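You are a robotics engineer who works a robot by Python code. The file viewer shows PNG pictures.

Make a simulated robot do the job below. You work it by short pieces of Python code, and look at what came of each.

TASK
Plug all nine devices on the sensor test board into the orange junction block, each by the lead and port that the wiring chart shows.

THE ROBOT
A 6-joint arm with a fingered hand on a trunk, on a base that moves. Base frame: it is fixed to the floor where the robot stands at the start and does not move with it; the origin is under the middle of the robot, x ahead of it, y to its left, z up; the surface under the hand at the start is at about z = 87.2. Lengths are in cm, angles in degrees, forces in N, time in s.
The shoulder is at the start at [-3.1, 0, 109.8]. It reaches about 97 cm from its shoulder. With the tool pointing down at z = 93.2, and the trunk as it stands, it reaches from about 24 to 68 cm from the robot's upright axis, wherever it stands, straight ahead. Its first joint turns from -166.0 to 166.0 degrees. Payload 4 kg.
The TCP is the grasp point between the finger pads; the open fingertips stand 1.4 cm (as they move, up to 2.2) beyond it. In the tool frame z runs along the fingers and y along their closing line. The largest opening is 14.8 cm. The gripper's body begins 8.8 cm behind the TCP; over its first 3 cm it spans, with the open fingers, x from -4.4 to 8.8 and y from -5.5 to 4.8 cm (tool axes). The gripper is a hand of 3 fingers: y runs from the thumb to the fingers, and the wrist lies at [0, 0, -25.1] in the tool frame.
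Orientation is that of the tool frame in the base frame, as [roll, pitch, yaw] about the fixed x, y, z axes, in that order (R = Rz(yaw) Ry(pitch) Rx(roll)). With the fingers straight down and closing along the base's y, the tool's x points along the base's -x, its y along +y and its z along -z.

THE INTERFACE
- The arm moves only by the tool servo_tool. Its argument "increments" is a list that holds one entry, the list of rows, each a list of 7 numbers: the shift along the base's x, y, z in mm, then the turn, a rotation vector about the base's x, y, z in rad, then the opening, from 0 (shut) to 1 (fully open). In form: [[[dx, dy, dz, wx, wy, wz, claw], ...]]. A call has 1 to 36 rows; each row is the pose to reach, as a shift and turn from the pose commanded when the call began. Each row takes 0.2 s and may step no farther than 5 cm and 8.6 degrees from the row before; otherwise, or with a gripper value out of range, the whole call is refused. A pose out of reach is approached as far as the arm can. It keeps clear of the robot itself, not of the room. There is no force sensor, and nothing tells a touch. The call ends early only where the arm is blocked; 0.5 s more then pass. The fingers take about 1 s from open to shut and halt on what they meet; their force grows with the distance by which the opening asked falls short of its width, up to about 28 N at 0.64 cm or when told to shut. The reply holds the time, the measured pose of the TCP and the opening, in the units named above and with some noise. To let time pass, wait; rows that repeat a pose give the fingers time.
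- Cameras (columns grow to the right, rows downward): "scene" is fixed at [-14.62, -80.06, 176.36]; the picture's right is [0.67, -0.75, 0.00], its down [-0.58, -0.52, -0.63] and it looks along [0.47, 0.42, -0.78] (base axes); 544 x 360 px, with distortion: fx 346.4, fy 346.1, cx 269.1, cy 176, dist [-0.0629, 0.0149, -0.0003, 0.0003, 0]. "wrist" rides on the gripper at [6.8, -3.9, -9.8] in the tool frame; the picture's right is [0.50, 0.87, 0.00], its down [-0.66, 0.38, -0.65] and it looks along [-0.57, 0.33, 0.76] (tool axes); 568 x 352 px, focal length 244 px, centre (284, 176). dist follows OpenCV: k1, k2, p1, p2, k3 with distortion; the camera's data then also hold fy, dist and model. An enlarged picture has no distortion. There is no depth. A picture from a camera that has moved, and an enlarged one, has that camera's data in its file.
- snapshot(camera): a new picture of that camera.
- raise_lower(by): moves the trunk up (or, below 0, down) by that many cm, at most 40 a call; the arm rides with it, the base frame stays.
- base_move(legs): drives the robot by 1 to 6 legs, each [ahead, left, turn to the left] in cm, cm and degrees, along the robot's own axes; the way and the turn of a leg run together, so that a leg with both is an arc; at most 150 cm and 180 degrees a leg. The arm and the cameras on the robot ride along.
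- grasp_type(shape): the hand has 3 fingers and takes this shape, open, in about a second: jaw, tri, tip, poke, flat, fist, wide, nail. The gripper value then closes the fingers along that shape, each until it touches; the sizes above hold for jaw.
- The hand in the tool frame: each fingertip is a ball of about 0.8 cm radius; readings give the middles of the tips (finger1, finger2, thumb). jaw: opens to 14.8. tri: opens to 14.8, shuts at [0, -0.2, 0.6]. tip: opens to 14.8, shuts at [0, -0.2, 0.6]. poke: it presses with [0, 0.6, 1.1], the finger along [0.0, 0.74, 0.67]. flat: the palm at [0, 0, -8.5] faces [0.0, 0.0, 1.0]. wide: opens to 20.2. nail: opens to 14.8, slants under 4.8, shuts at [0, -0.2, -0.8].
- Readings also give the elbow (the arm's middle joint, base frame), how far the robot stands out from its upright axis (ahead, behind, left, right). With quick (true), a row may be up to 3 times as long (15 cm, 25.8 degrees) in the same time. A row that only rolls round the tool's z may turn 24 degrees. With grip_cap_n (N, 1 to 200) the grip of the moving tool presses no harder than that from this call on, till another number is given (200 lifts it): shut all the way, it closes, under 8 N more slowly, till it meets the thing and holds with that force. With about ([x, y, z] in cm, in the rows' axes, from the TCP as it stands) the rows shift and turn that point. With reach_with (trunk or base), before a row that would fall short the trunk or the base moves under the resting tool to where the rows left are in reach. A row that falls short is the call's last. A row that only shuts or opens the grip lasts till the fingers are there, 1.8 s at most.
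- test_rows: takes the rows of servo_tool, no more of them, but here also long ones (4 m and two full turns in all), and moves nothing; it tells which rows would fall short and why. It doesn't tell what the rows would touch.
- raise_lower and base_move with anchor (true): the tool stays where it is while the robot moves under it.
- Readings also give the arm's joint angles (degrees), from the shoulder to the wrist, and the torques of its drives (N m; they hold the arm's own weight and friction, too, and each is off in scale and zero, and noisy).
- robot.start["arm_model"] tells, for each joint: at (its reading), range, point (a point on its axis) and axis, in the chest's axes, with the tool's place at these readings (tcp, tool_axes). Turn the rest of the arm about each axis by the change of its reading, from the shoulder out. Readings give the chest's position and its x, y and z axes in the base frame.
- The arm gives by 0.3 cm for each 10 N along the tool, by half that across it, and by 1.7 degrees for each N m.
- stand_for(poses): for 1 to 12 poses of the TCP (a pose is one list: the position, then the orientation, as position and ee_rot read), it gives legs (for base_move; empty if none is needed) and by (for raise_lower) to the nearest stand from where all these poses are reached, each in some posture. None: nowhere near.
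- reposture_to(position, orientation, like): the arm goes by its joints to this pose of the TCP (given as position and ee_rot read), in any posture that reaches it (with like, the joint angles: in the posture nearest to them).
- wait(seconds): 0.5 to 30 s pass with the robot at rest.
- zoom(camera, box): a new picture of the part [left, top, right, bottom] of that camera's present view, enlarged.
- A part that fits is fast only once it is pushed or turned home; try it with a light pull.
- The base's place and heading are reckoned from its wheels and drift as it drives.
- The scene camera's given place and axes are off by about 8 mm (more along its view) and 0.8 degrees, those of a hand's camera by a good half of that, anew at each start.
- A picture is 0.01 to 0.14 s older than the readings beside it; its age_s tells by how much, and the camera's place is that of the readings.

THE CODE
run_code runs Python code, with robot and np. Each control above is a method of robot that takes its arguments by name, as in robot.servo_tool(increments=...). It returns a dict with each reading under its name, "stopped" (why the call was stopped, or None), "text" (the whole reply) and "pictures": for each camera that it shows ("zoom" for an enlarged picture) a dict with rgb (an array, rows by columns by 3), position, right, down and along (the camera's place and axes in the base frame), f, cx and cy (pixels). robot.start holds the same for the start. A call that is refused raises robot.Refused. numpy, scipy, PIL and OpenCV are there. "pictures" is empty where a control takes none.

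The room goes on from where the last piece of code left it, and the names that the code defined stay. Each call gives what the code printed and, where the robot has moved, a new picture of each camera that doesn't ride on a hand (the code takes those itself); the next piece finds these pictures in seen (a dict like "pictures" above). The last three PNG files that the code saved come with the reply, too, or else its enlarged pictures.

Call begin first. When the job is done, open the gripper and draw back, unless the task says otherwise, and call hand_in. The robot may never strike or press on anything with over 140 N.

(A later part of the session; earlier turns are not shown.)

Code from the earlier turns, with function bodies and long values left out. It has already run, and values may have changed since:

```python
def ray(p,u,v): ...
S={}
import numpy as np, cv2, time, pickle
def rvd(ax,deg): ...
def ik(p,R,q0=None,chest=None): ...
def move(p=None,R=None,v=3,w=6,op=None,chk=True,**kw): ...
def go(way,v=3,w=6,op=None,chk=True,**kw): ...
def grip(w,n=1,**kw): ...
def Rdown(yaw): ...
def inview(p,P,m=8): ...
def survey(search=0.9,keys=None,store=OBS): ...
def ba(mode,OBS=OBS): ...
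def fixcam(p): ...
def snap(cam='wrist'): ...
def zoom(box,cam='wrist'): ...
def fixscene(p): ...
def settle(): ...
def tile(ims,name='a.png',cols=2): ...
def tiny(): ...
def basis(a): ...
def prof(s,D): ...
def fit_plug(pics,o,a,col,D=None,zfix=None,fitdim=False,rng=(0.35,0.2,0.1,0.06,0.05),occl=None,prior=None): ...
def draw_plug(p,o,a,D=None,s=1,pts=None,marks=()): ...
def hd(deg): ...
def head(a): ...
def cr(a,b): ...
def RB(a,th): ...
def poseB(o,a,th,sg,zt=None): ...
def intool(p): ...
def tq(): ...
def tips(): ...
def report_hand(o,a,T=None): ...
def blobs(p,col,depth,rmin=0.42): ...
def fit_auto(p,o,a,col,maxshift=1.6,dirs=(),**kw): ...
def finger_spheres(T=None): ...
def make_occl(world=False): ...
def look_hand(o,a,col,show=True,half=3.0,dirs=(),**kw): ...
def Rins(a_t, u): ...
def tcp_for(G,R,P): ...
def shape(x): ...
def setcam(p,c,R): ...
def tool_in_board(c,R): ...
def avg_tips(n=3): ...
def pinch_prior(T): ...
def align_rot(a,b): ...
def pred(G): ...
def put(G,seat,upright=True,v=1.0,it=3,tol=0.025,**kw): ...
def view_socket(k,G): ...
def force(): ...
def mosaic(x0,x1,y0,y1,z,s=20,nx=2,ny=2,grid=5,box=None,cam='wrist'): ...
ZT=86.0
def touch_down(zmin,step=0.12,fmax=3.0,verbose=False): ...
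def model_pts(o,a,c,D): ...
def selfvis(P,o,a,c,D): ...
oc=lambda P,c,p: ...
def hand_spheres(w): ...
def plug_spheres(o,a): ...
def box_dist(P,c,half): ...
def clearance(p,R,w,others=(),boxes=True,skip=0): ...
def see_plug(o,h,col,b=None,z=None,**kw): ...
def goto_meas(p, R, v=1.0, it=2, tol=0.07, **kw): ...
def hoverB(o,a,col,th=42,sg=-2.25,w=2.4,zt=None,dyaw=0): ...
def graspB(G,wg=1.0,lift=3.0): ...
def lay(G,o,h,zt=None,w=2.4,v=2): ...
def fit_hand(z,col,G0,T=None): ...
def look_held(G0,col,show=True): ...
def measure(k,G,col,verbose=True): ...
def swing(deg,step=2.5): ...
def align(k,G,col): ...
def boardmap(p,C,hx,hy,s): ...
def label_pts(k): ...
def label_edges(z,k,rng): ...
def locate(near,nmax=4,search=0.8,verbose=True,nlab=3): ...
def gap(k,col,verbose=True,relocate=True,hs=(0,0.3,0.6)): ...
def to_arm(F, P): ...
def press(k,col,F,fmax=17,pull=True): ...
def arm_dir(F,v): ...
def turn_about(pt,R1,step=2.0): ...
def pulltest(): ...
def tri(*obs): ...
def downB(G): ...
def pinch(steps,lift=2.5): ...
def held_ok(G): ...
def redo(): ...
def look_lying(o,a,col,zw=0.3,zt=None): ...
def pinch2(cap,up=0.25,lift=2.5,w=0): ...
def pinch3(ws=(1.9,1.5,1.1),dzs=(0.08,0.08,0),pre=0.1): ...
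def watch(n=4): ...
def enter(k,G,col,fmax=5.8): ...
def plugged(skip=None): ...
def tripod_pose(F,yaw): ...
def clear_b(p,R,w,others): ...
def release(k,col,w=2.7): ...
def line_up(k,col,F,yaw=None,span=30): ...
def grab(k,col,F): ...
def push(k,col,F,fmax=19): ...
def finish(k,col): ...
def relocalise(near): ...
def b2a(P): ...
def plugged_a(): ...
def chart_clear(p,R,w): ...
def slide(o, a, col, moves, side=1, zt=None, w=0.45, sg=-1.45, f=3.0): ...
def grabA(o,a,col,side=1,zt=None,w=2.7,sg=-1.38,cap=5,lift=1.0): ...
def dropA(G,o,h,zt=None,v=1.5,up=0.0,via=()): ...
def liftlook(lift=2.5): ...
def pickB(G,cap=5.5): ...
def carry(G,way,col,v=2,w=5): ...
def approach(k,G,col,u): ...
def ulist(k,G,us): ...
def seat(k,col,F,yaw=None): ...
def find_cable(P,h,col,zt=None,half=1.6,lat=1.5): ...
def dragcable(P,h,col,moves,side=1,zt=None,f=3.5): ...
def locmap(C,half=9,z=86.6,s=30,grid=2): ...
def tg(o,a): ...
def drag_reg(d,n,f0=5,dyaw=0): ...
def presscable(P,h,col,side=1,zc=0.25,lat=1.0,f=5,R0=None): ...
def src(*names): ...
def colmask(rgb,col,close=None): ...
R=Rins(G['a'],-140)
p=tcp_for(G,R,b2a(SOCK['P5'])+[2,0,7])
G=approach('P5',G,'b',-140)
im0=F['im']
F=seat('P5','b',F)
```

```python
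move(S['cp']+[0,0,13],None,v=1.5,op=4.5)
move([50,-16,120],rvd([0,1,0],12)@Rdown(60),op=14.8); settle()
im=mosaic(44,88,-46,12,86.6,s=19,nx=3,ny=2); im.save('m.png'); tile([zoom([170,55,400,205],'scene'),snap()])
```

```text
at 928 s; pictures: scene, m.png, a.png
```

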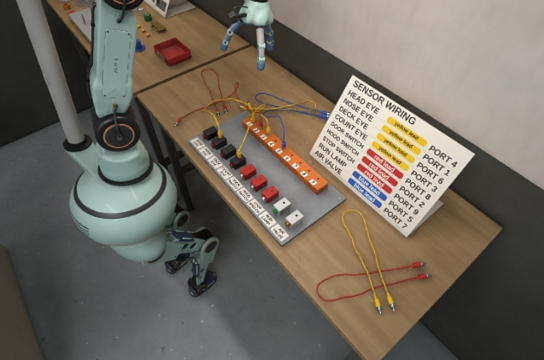

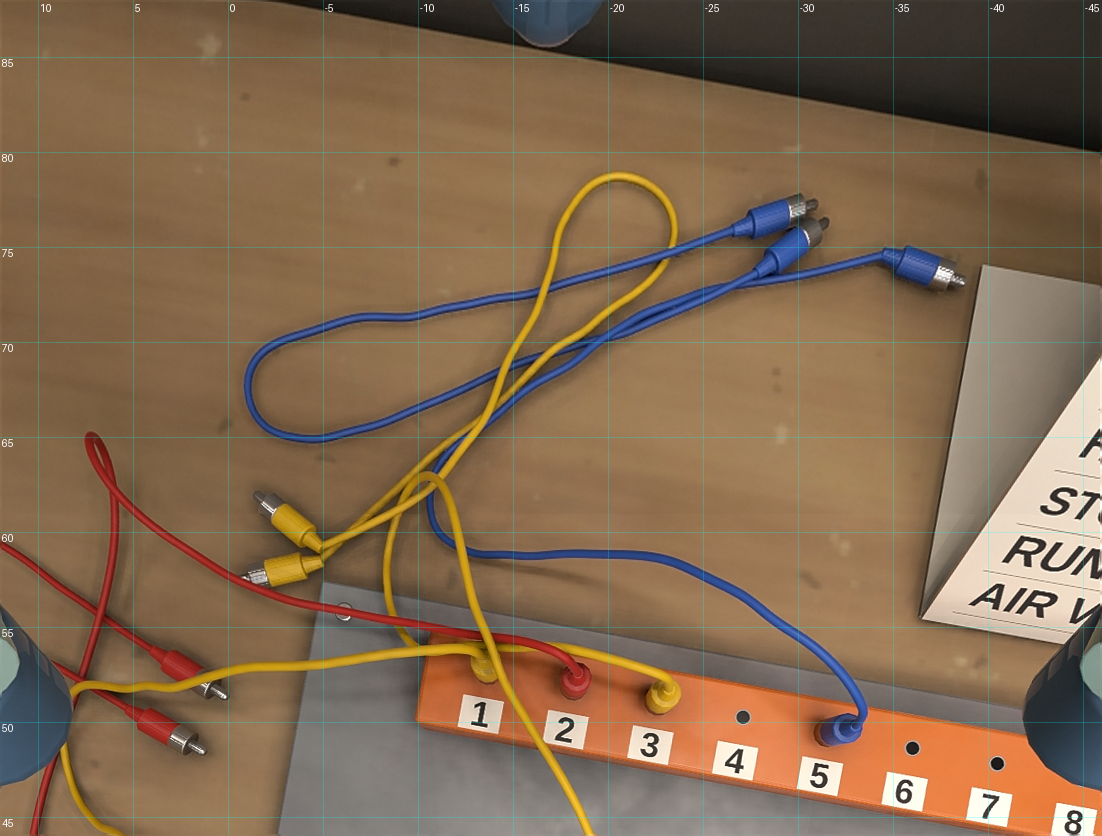

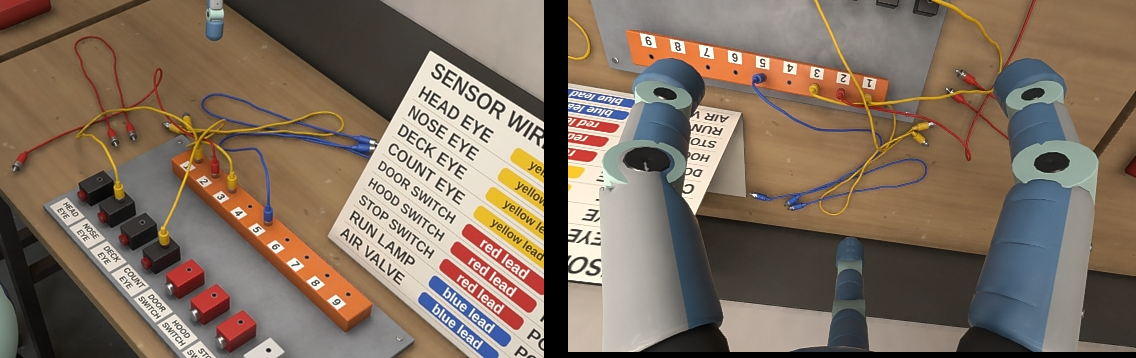

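```python
move([62,-17,108],rvd([0,1,0],5)@Rdown(60),op=14.8); settle()
im=mosaic(65,81,-40,-12,86.4,s=42,nx=3,ny=2,grid=2); im.save('m.png')
im=mosaic(55,73,-22,2,86.4,s=46,nx=3,ny=2,grid=2); im.save('m2.png'); tile([snap()])
```

```text
at 930 s; pictures: scene, m.png, m2.png, a.png
```

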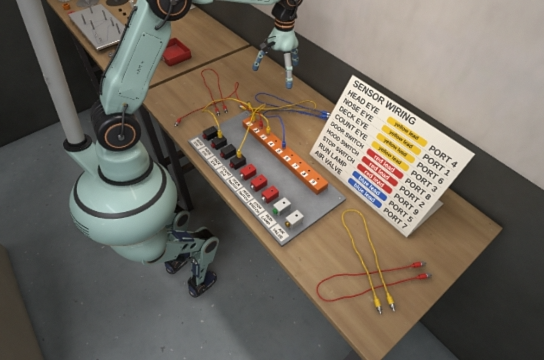

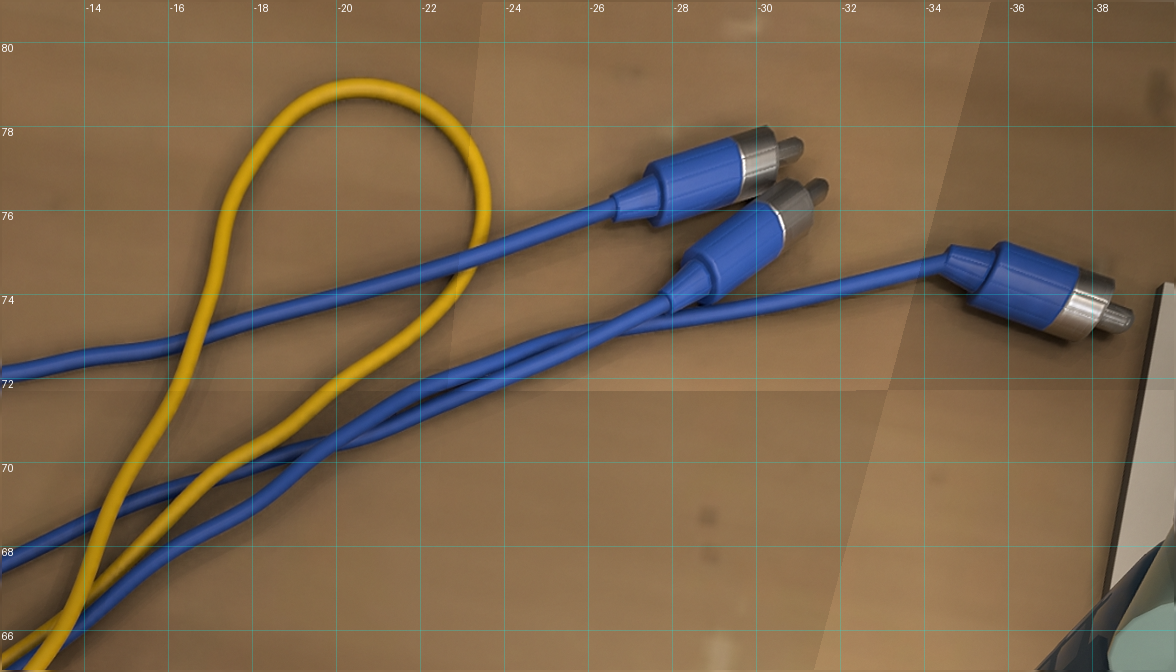

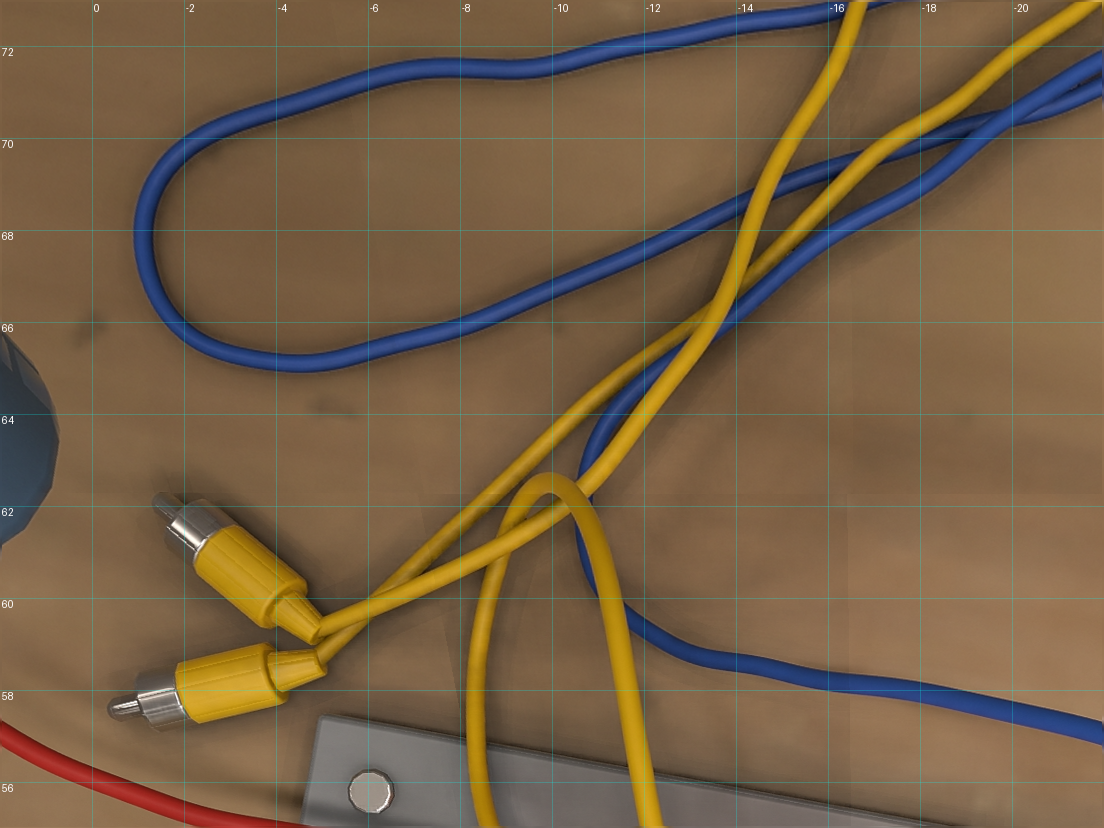

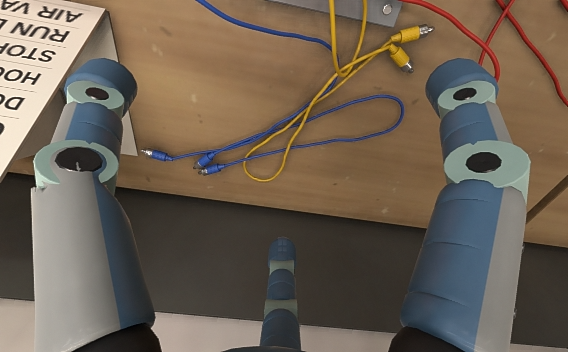

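```python
z=presscable([72.1,-12.0],-80,'b',side=1)
drag_reg([-0.9,5.0],10); im0=snap(); 
drag_reg([-0.6,4.3],9); im1=snap()
move(S['cp']+[0,0,1.0],None,v=0.3); move(S['cp']+[0,0,5],None,v=1)
move([62,-17,108],rvd([0,1,0],5)@Rdown(60),op=14.8); settle()
im=mosaic(55,83,-42,8,86.4,s=23,nx=3,ny=2,grid=2); im.save('m.png'); tile([im0,im1])
```

```text
cable [ 72.34 -11.96  86.25] -79.0 1498
touch True [ 71.81 -11.95  87.67]
drag [70.84 -7.09 87.82] [ 0.3 -3.6  6.7]
drag [70.27 -2.81 87.77] [ 0.3 -2.7  4.5]
at 961 s; pictures: scene, m.png, a.png
```

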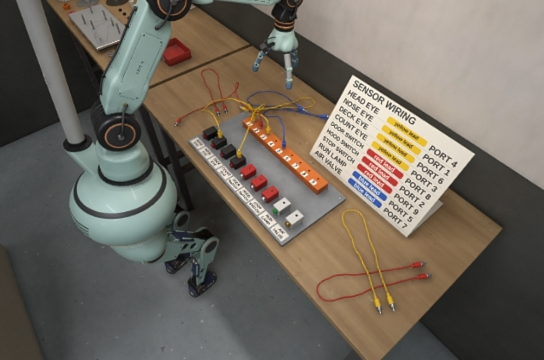

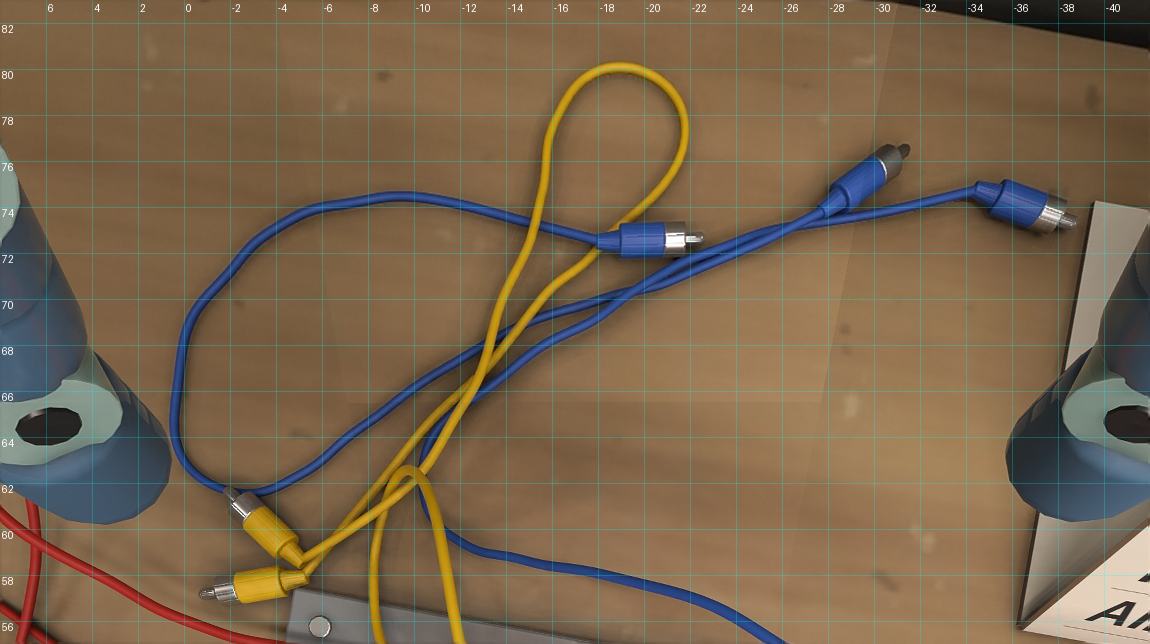

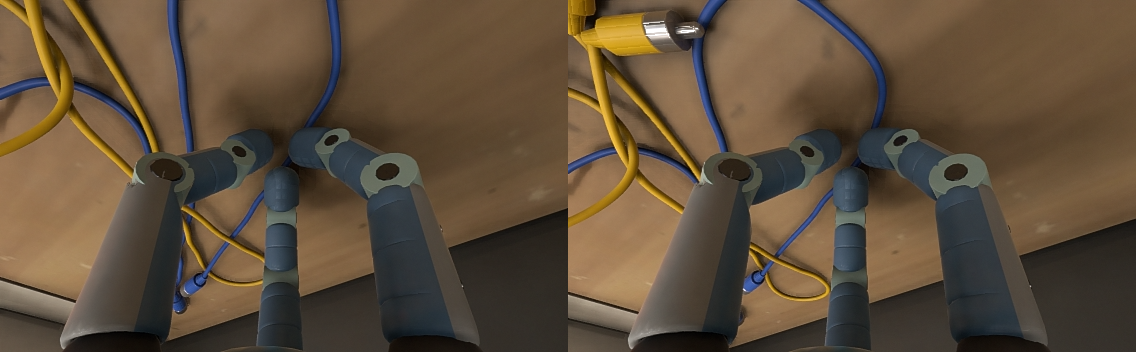

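```python
src('grabA','dropA')
P=see_plug([72.6,-21.7],-90,'b'); P2=see_plug([76.2,-30.9],-52,'b'); P3=see_plug([73.6,-37.9],-108,'b'); tile([P['im'],P2['im'],P3['im'],snap()])
```

```text
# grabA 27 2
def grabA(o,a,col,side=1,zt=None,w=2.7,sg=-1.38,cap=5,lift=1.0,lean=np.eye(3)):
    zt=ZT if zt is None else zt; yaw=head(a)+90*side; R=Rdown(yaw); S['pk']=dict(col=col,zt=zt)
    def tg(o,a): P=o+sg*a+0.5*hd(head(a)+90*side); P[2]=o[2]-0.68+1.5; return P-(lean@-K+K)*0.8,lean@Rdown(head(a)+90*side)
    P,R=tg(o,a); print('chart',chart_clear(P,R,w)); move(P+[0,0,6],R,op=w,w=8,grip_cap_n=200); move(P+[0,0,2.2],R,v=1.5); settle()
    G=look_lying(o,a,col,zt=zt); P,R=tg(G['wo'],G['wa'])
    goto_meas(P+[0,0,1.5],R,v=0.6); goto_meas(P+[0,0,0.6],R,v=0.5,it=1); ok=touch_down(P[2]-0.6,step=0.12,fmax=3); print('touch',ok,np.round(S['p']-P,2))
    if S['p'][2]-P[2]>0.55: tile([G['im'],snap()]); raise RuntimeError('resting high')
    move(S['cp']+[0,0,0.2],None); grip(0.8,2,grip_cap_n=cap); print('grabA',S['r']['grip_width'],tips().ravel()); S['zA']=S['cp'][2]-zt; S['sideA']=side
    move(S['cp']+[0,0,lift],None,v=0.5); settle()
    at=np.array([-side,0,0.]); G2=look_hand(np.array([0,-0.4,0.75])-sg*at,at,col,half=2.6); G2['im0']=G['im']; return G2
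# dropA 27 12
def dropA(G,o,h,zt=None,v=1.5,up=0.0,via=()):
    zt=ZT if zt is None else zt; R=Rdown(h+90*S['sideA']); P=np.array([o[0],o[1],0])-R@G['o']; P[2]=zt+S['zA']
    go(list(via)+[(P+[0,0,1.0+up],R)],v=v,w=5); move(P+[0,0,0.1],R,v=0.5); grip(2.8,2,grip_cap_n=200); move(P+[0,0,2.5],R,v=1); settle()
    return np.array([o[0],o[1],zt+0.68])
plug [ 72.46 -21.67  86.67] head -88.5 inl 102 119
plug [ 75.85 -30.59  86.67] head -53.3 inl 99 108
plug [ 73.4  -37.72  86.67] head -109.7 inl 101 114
at 961 s; pictures: a.png
```

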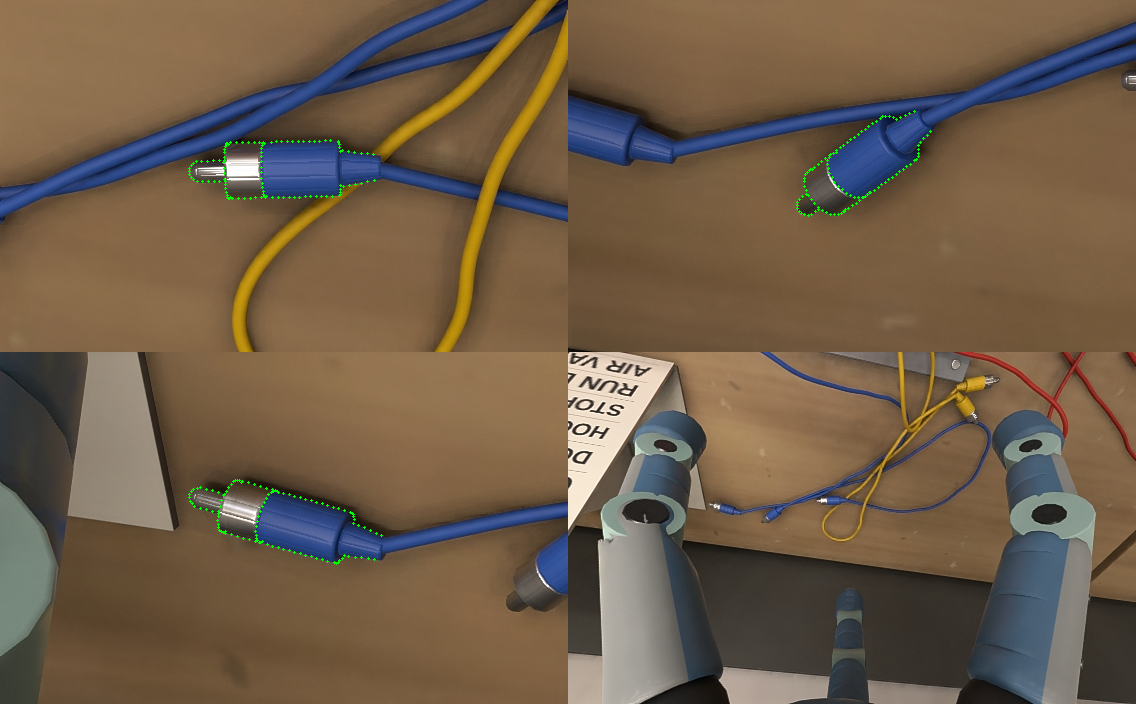

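```python
b=snap(); sc=snap('scene')
def edge_rows(p,cols,r0,r1):
    g=cv2.GaussianBlur(np.asarray(p['rgb']).astype(np.float32).mean(2),(0,0),1.2); out=[]
    for c,a,bb in zip(cols,r0,r1):
        d=np.abs(np.diff(g[a:bb,c])); j=d.argmax(); out.append((c,a+j+1))
    return out
e1=edge_rows(b,[170,230,340,390],[280]*4,[351]*4); print(e1)
e2=edge_rows(sc,[320,340,490,530],[10,20,110,130],[70,72,175,200]); print(e2)
def plane(p,e):
    D=np.array([ray(p,u,v) for u,v in e]); n=np.linalg.svd(D)[2][-1]; return n,n@np.array(p['position'])
n1,d1=plane(b,e1); n2,d2=plane(sc,e2)
for y in(0,-20,-40): print(np.linalg.solve(np.array([n1,n2,[0,1,0]]),[d1,d2,y]))
tile([b,sc])
```

```text
[(170, np.int64(316)), (230, np.int64(349)), (340, np.int64(332)), (390, np.int64(336))]
[(320, np.int64(47)), (340, np.int64(60)), (490, np.int64(155)), (530, np.int64(181))]
[ 92.118   0.    104.176]
[ 86.637 -20.    105.641]
[ 81.157 -40.    107.107]
at 961 s; pictures: a.png
```

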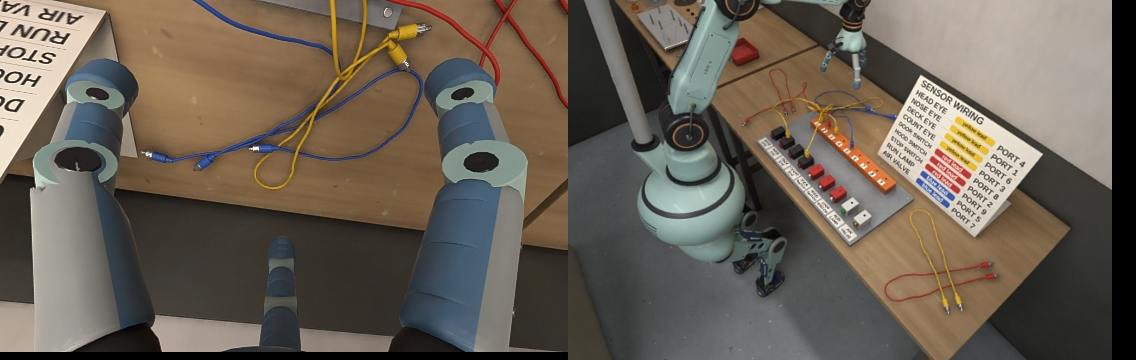

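```python
e1=[e for e in edge_rows(b,[165,180,200,215,330,345,370,395],[305]*8,[344]*8)]; print(e1)
e2=edge_rows(sc,[320,330,340,490,510,530],[30,35,40,130,150,160],[62,66,70,175,190,200]); print(e2)
n1,d1=plane(b,e1); n2,d2=plane(sc,e2)
for y in(0,-20,-40): print(np.linalg.solve(np.array([n1,n2,[0,1,0]]),[d1,d2,y]))
```

```text
[(165, np.int64(316)), (180, np.int64(317)), (200, np.int64(319)), (215, np.int64(321)), (330, np.int64(331)), (345, np.int64(332)), (370, np.int64(335)), (395, np.int64(338))]
[(320, np.int64(47)), (330, np.int64(53)), (340, np.int64(60)), (490, np.int64(155)), (510, np.int64(168)), (530, np.int64(181))]
[ 92.486   0.    103.965]
[ 89.101 -20.    103.775]
[ 85.717 -40.    103.584]
at 961 s; pictures: none, as the robot has not moved
```

```python
def wall_clear(p,R,w):
    H=hand_spheres(w); P=p+H[:,:3]@R.T; return round(float((((92.5+0.17*P[:,1])-P[:,0])*0.985-H[:,3]).min()),2)
for xy,yaw in [((75.2,-29.3),37),((77.5,-28),37),((74.2,-32.5),10),((71.5,-23),20)]:
    for L in (np.eye(3),rvd([0,1,0],-10),rvd([0,1,0],-10)@rvd([1,0,0],-10)):
        R=L@Rdown(yaw); p=np.array([*xy,88.0]); q,e=ik(p,R,S['r']['joint_angles'] if 'joint_angles' in S['r'] else [0,40,0,80,0,60,-30]); q2,e2=ik(p+[0,0,6],R,q)
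        print(xy,np.round(R[:,2],2),np.round(q),round(e,2),round(e2,2),'wall',wall_clear(p,R,3),'chart',chart_clear(p,R,3))
```

```text
(75.2, -29.3) [ 0.  0. -1.] [ 25.  63.   0.  34.   4.  75. -63.] 0.0 0.0 wall 5.77 chart 4.98
(75.2, -29.3) [ 0.17  0.   -0.98] [ 26.  53.   0.  56.  10.  55. -68.] 0.0 0.0 wall 6.49 chart 3.91
(75.2, -29.3) [ 0.17 -0.17 -0.97] [ 23.  49.   0.  63.  -3.  46. -57.] 0.0 0.0 wall 6.66 chart 5.68
(77.5, -28) [ 0.  0. -1.] [ 23.  73.   0.  12.   3.  86. -60.] 0.15 0.48 wall 3.72 chart 6.68
(77.5, -28) [ 0.17  0.   -0.98] [ 24.  56.   0.  49.   9.  58. -65.] 0.0 0.0 wall 4.45 chart 6.17
(77.5, -28) [ 0.17 -0.17 -0.97] [ 21.  52.   0.  57.  -4.  50. -55.] 0.0 0.0 wall 4.61 chart 7.37
(74.2, -32.5) [ 0.  0. -1.] [ 27.  65.   0.  30.   4.  77. -38.] 0.0 0.0 wall 6.58 chart 1.66
(74.2, -32.5) [ 0.17  0.   -0.98] [ 29.  54.   0.  54.  11.  56. -44.] 0.0 0.0 wall 8.06 chart 0.66
(74.2, -32.5) [ 0.17 -0.17 -0.97] [ 26.  50.   0.  62.  -1.  47. -33.] 0.0 0.0 wall 8.3 chart 3.01
(71.5, -23) [ 0.  0. -1.] [ 21.  48.   0.  64.   4.  60. -43.] 0.0 0.0 wall 10.83 chart 9.92
(71.5, -23) [ 0.17  0.   -0.98] [ 22.  42.   0.  77.  10.  44. -49.] 0.0 0.0 wall 11.78 chart 9.0
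(71.5, -23) [ 0.17 -0.17 -0.97] [ 18.  40.   0.  81.  -6.  38. -33.] 0.0 0.0 wall 11.99 chart 12.34
at 961 s; pictures: none, as the robot has not moved
```

```python
G=slide(P2['o'],P2['a'],'b',[([0.8,0.7],0),([0.7,0.9],-6)],side=1)
move(S['cp']+[-3,0,5],None,op=8); settle()
im=locmap([74,-27],half=11,s=32); im.save('m.png'); tile([G['im'],snap()])
```

```text
lying [ 75.95 -30.71  86.55] head -53.3 az -0.0 inl 91 98
tips [ 0.84  0.52  0.62 -0.94  0.57  0.56 -0.01 -1.02  0.58] touch True [ 0.04  -0.019  0.48 ]
[-0.5 -0.9  2.3]
[-0.2 -1.1  4.6]
at 974 s; pictures: scene, m.png, a.png
```

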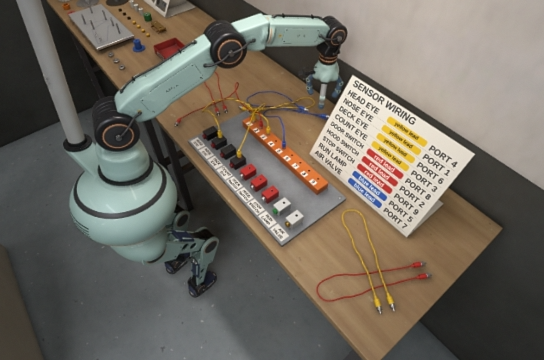

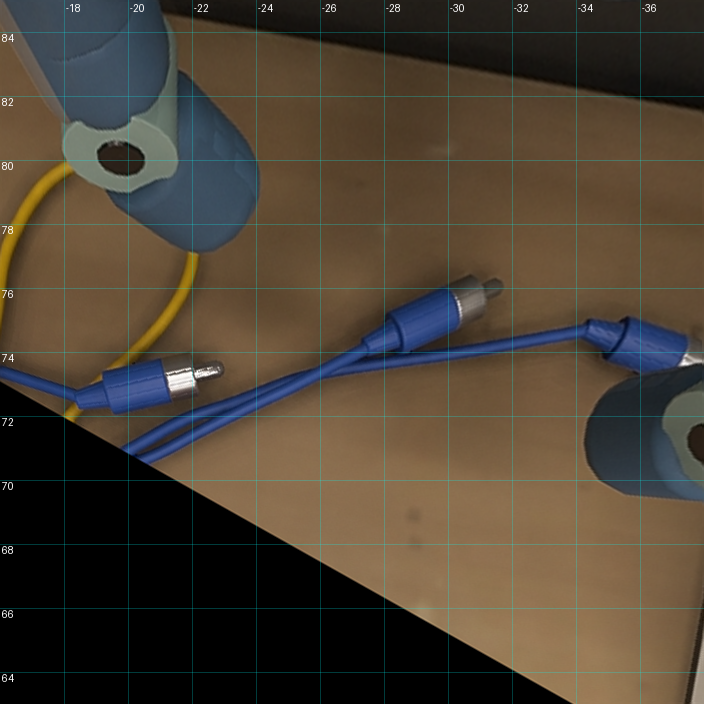

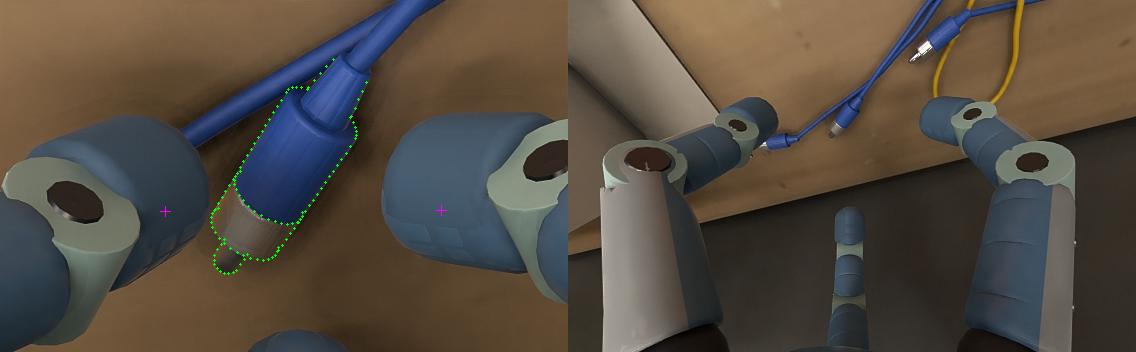

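```python
def presscable(P,h,col,side=1,zc=0.25,lat=1.0,f=5,lean=np.eye(3),half=1.3,hi=8):
    R=lean@Rdown(h+90*side); P=np.array([P[0],P[1],ZT])
    move(P+[0,0,hi],R,op=3.2,w=8,grip_cap_n=200); move(P+[0,0,3.2],R,v=1.5); settle()
    C,h,z=find_cable(P,h,col,ZT+zc-0.25,half=half,lat=lat); R=lean@Rdown(h+90*side); T=C-R@np.array([0,0.55,0.6]); T[2]=ZT+2.5+zc-0.25
    grip(1.1,2); goto_meas(T,R,v=0.6); print('touch',touch_down(ZT+1.1,step=0.12,fmax=f),S['p']); return z
L=rvd([1,0,0],-10)@rvd([0,1,0],-3); R=L@Rdown(10)
for p in([74,-32.3,94],[74,-32.3,87.7],[71,-31,87.7],[67.5,-29.5,87.7],[67.5,-29.5,94]): print(chart_clear(np.array(p),R,3.2),end=' ')
z=presscable([74.3,-32.4],-80,'b',side=1,lean=L,lat=0.8,half=1.0)
drag_reg([-3.5,0.8],7); im0=snap(); drag_reg([-3.5,1.5],7)
move(S['cp']+[0,0,1.0],None,v=0.3); move(S['cp']+[0,1,5],None,v=1)
move([62,-17,108],rvd([0,1,0],5)@Rdown(60),op=14.8); settle()
im=mosaic(55,83,-42,8,86.4,s=23,nx=3,ny=2,grid=2); im.save('m.png'); tile([z,im0])
```

```text
3.39 3.39 3.86 4.71 4.71 cable [ 74.39 -32.38  86.25] -79.5 1232
touch True [ 73.98 -32.26  87.9 ]
drag [ 70.42 -31.64  87.9 ] [ 3.9 -0.4  6.9]
drag [ 66.99 -30.01  87.98] [ 1.4 -0.5  6.1]
at 999 s; pictures: scene, m.png, a.png
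```

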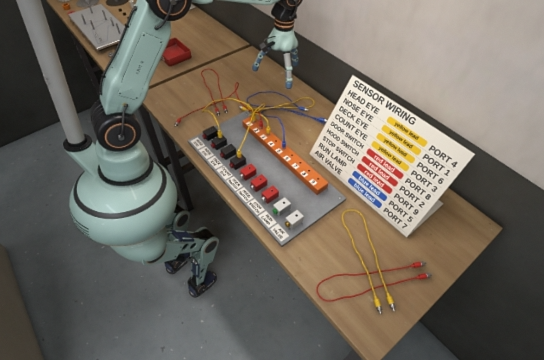

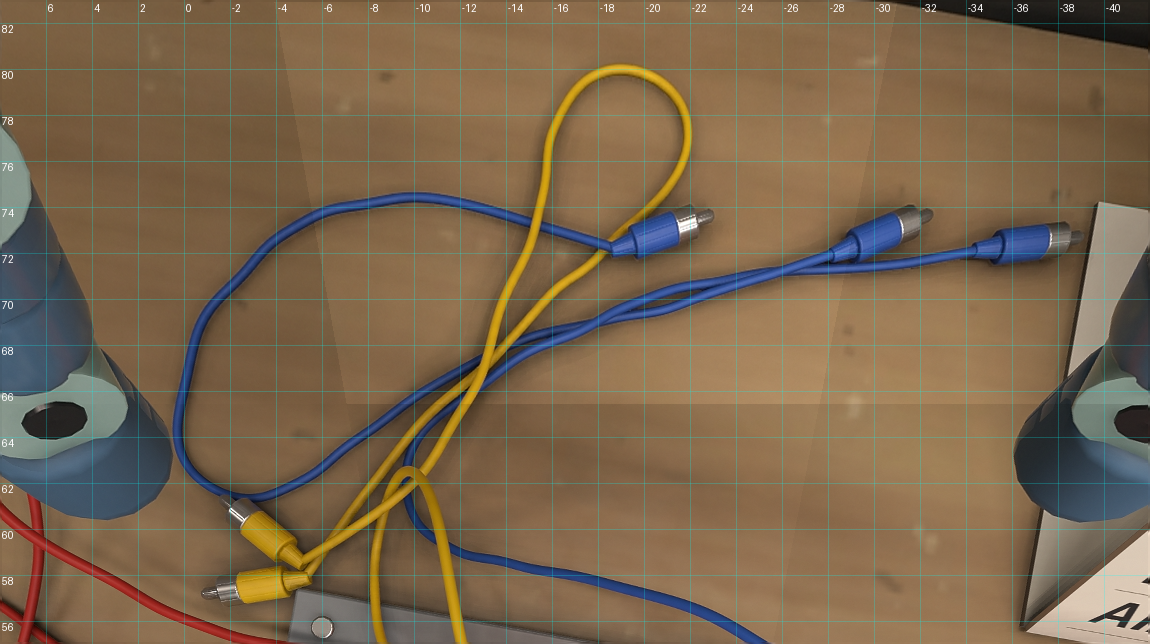

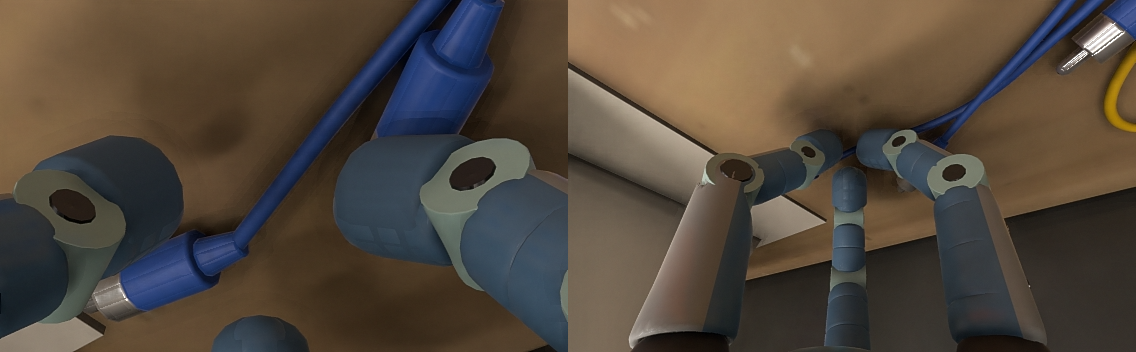

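```python
P=see_plug([73.6,-22.1],-69,'b')
G=grabA(P['o'],P['a'],'b',side=-1,w=3.5,lift=1.6); tile([G['im0'],G['im'],snap()])
```

```text
plug [ 73.23 -22.07  86.67] head -70.7 inl 96 114
chart 11.21
Traceback (most recent call last):
  File "code133", line 2, in <module>
    G=grabA(P['o'],P['a'],'b',side=-1,w=3.5,lift=1.6); tile([G['im0'],G['im'],snap()])
RuntimeError: path not feasible 10.28 8.4 [  10.   33.    0.   90.  -33.   36. -172.]
at 999 s; pictures: 2362_zoom.png
```

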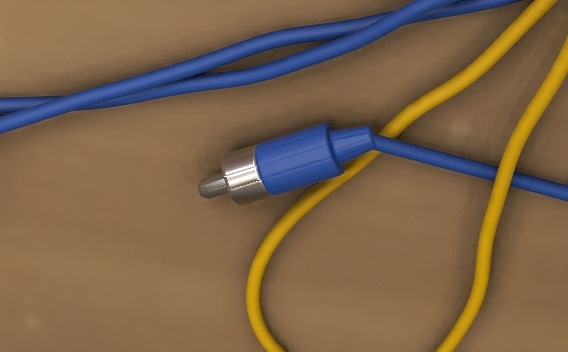

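```python
go([([65,-17,107],Rdown(-20)),([69,-18,103],Rdown(-100))],w=8,op=3.5)
G=grabA(P['o'],P['a'],'b',side=-1,w=3.5,lift=1.6); tile([G['im0'],G['im'],snap()])
```

```text
chart 11.21
lying [ 73.59 -22.06  86.65] head -70.8 az 0.0 inl 103 111
touch True [-0.05 -0.05  0.16]
grabA 1.23 [ 0.64  0.62  0.19 -0.92  0.69  0.5   0.02 -1.35  0.61]
inl 46 59 plug o [ 1.632 -0.62   0.538] a [ 0.997 -0.022 -0.079] tilt 94.5 | tips s [-0.942 -2.569 -1.593] dist [1.234 1.277 0.694]
at 1015 s; pictures: scene, a.png
```

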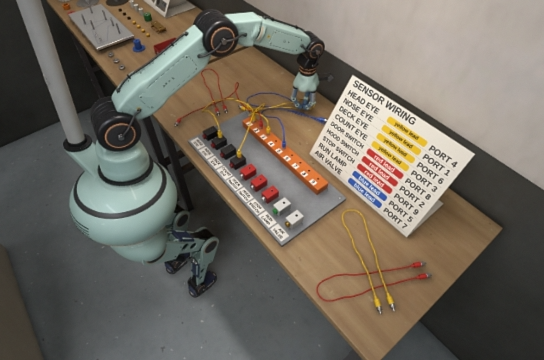

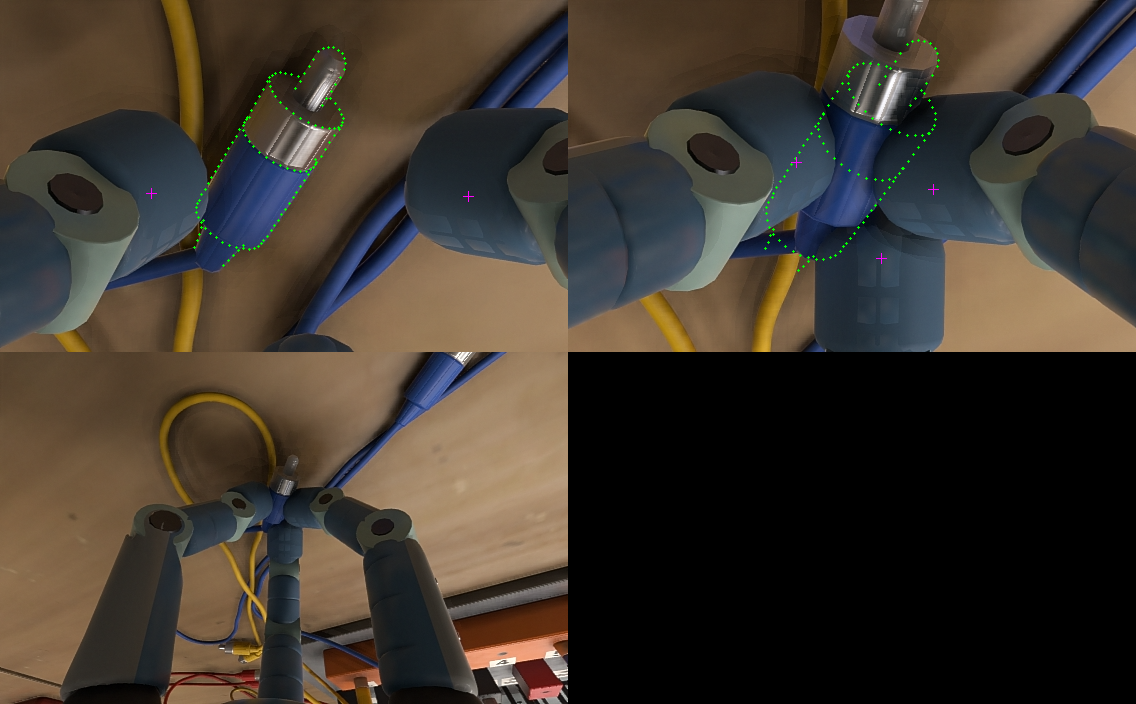

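```python
S['zA']+=0.3; G['o']=np.array([1.6,-0.3,0.5])
dropA(G,[77.6,-18.9],-32,up=0.3,v=0.8)
move(S['cp']+[-2,0,6],None,op=6); settle()
im=locmap([74,-22],half=11,s=32); im.save('m.png'); tile([snap()])
```

```text
at 1023 s; pictures: scene, m.png, a.png
```

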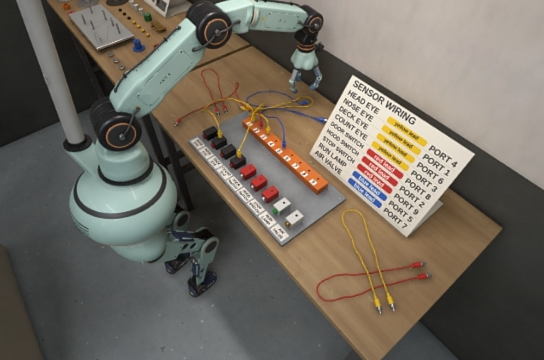

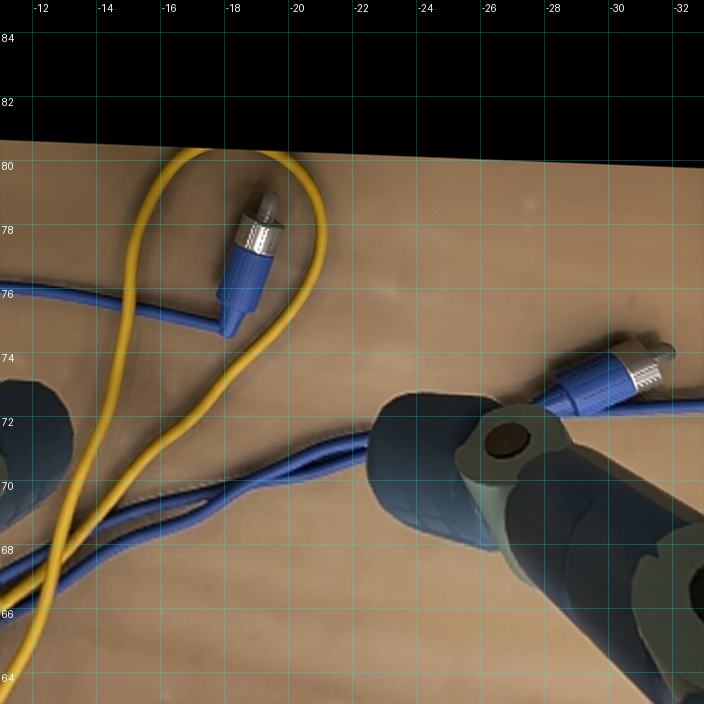

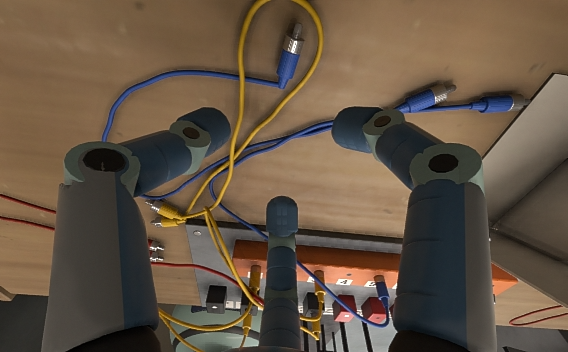

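```python
go([([69,-20,103],Rdown(-100)),([68,-24,103],Rdown(-20)),([70,-27,99],Rdown(20))],w=8,op=6); settle()
P=see_plug([73.6,-31.5],-68,'b'); im=locmap([73,-29],half=8,s=40); im.save('m.png'); tile([P['im'],snap()])
```

```text
plug [ 73.48 -31.34  86.67] head -65.8 inl 97 113
at 1028 s; pictures: scene, m.png, a.png
```

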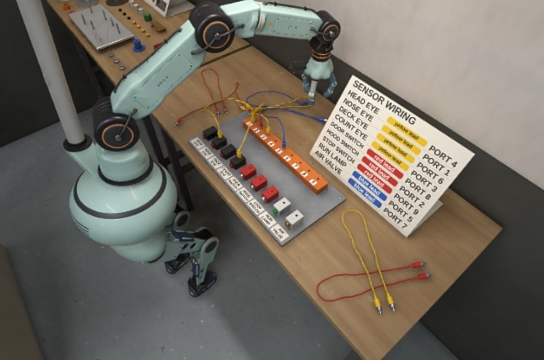

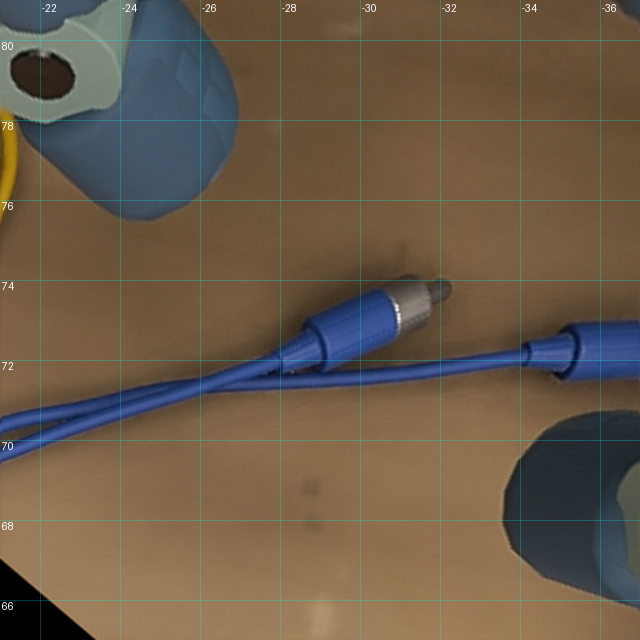

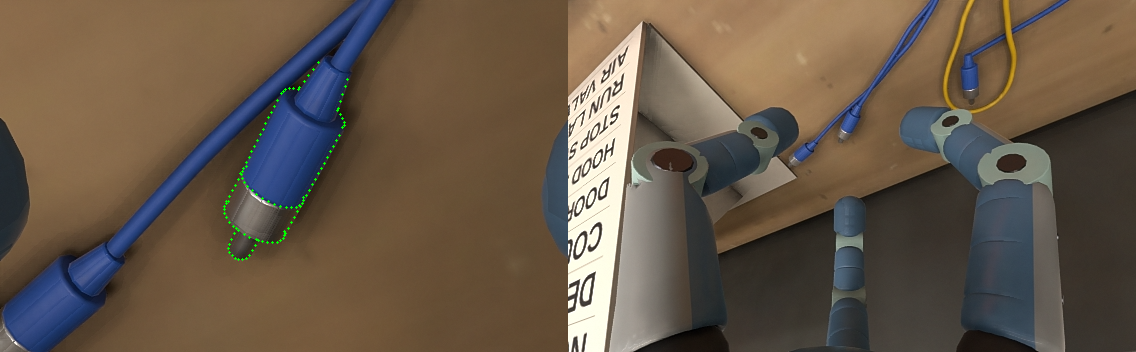

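```python
G=grabA(P['o'],P['a'],'b',side=1,w=4.4,lift=2.0); tile([G['im0'],G['im'],snap()])
```

```text
chart 4.09
lying [ 73.41 -31.37  86.59] head -65.7 az 0.0 inl 101 113
touch True [-0.03 -0.12  0.09]
grabA 1.66 [ 1.5   1.02  0.61 -1.13  0.76  0.5   0.01 -1.52  0.59]
inl 49 54 plug o [-1.672 -0.769  1.092] a [-0.976 -0.217  0.016] tilt 89.1 | tips s [-3.29  -0.972 -1.487] dist [1.227 1.458 1.198]
at 1039 s; pictures: scene, a.png
```

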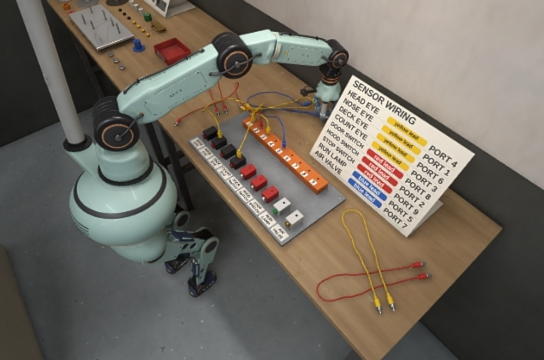

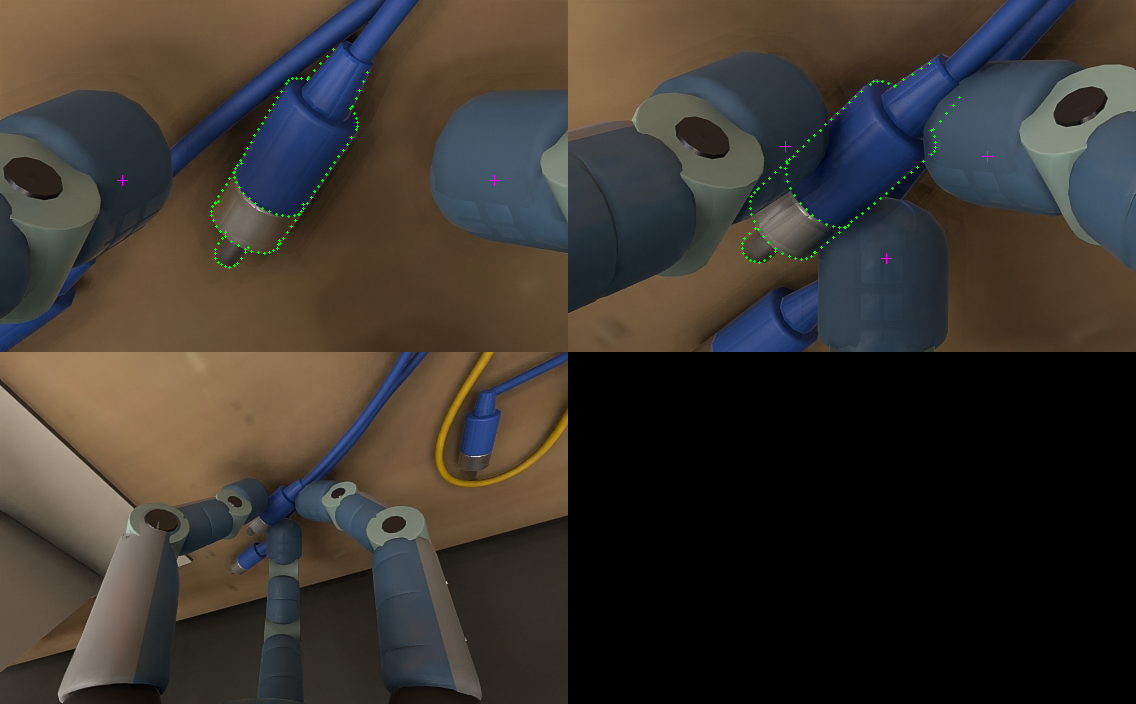

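```python
R=Rdown(-105+90); Pt=np.array([62.5,-30.3,87.7])-R@G['o']*[1,1,0]; print([chart_clear(Pt+[dx,0,dz],R,3) for dx in(0,3,6) for dz in(0,3)])
o=dropA(G,[62.5,-30.3],-105,up=1.0,v=1.0)
move(S['cp']+[0,3,8],None,op=6); 
move([62,-17,108],rvd([0,1,0],5)@Rdown(60),op=14.8); settle()
im=mosaic(55,83,-42,8,86.4,s=23,nx=3,ny=2,grid=2); im.save('m.png')
```

```text
[2.53, 2.53, 3.07, 3.07, 3.61, 3.61]
at 1050 s; pictures: scene, m.png
```

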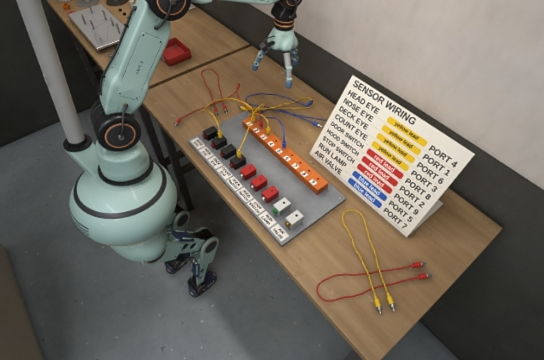

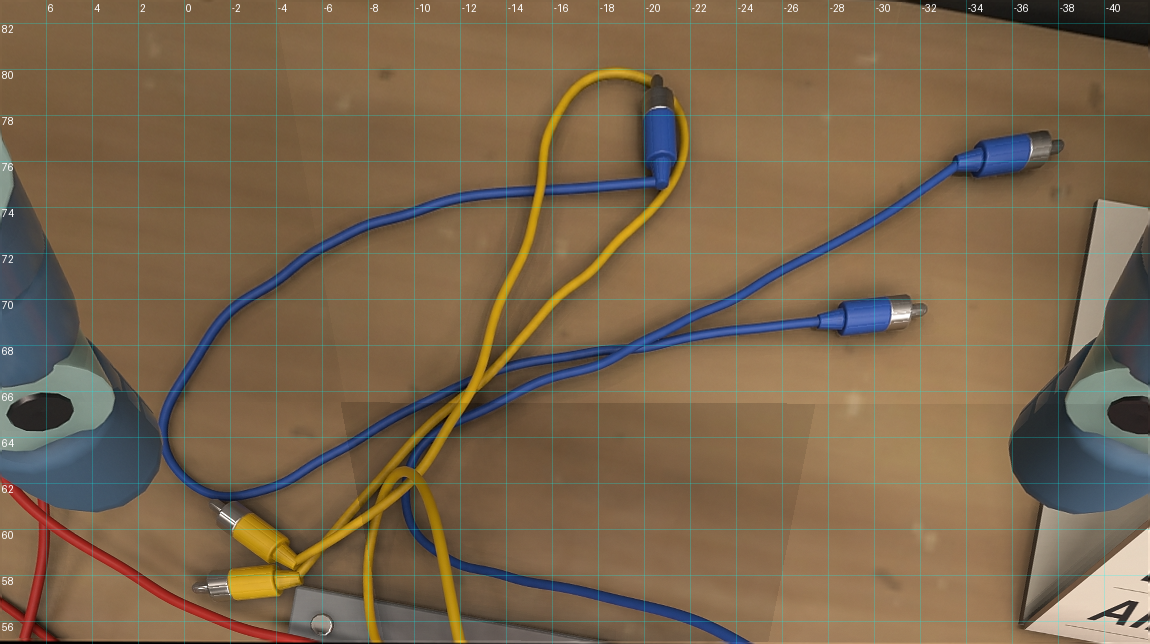

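```python
P=see_plug([69.4,-31.3],-83,'b'); p,R=poseB(P['o'],P['a'],39,-2.15); print(p,chart_clear(p,R,2.4),wall_clear(p,R,2.4),clearance(p,R,2.4,plugged_a()))
move([64,-22,104],R,op=3,w=8)
G=hoverB(P['o'],P['a'],'b',th=39,sg=-2.15); G=pickB(G); tile([G['im0'],G['im'],G['b']])
```

```text
plug [ 69.34 -31.2   86.67] head -83.5 inl 102 113
[ 69.108 -29.135  87.842] 6.88 14.0 {'pl0': 24.15, 'pl1': 22.81, 'pl2': 11.2, 'pl3': 9.89, 'pl4': 9.08, 'pl5': 11.6, 'board': 8.04, 'blk': 9.94}
lying [ 69.45 -31.34  86.71] head -83.4 az -0.0 inl 51 54
lying [ 69.43 -31.49  86.72] head -83.9 az -0.0 inl 83 90
touch True rel [-0.11 -0.06 -0.19] dz 0.17 [ 0.6 -0.5  4.4]
pinch 1.1 [ 1.27  0.62  0.61 -1.4   0.58  0.71 -0.05 -1.23  0.57]
   up 1.18 [ 1.28  0.66  0.53 -1.2   0.67  0.57 -0.05 -1.23  0.57]
inl 54 56 spread 0.0 plug o [-0.008 -0.58   2.365] a [-0.022 -0.637  0.771] tilt 39.6 | tips s [-2.231 -2.154 -0.968] dist [1.258 1.252 1.646]
   held: s -2.19 off 0.20 colour 1.00
at 1068 s; pictures: scene, a.png
```

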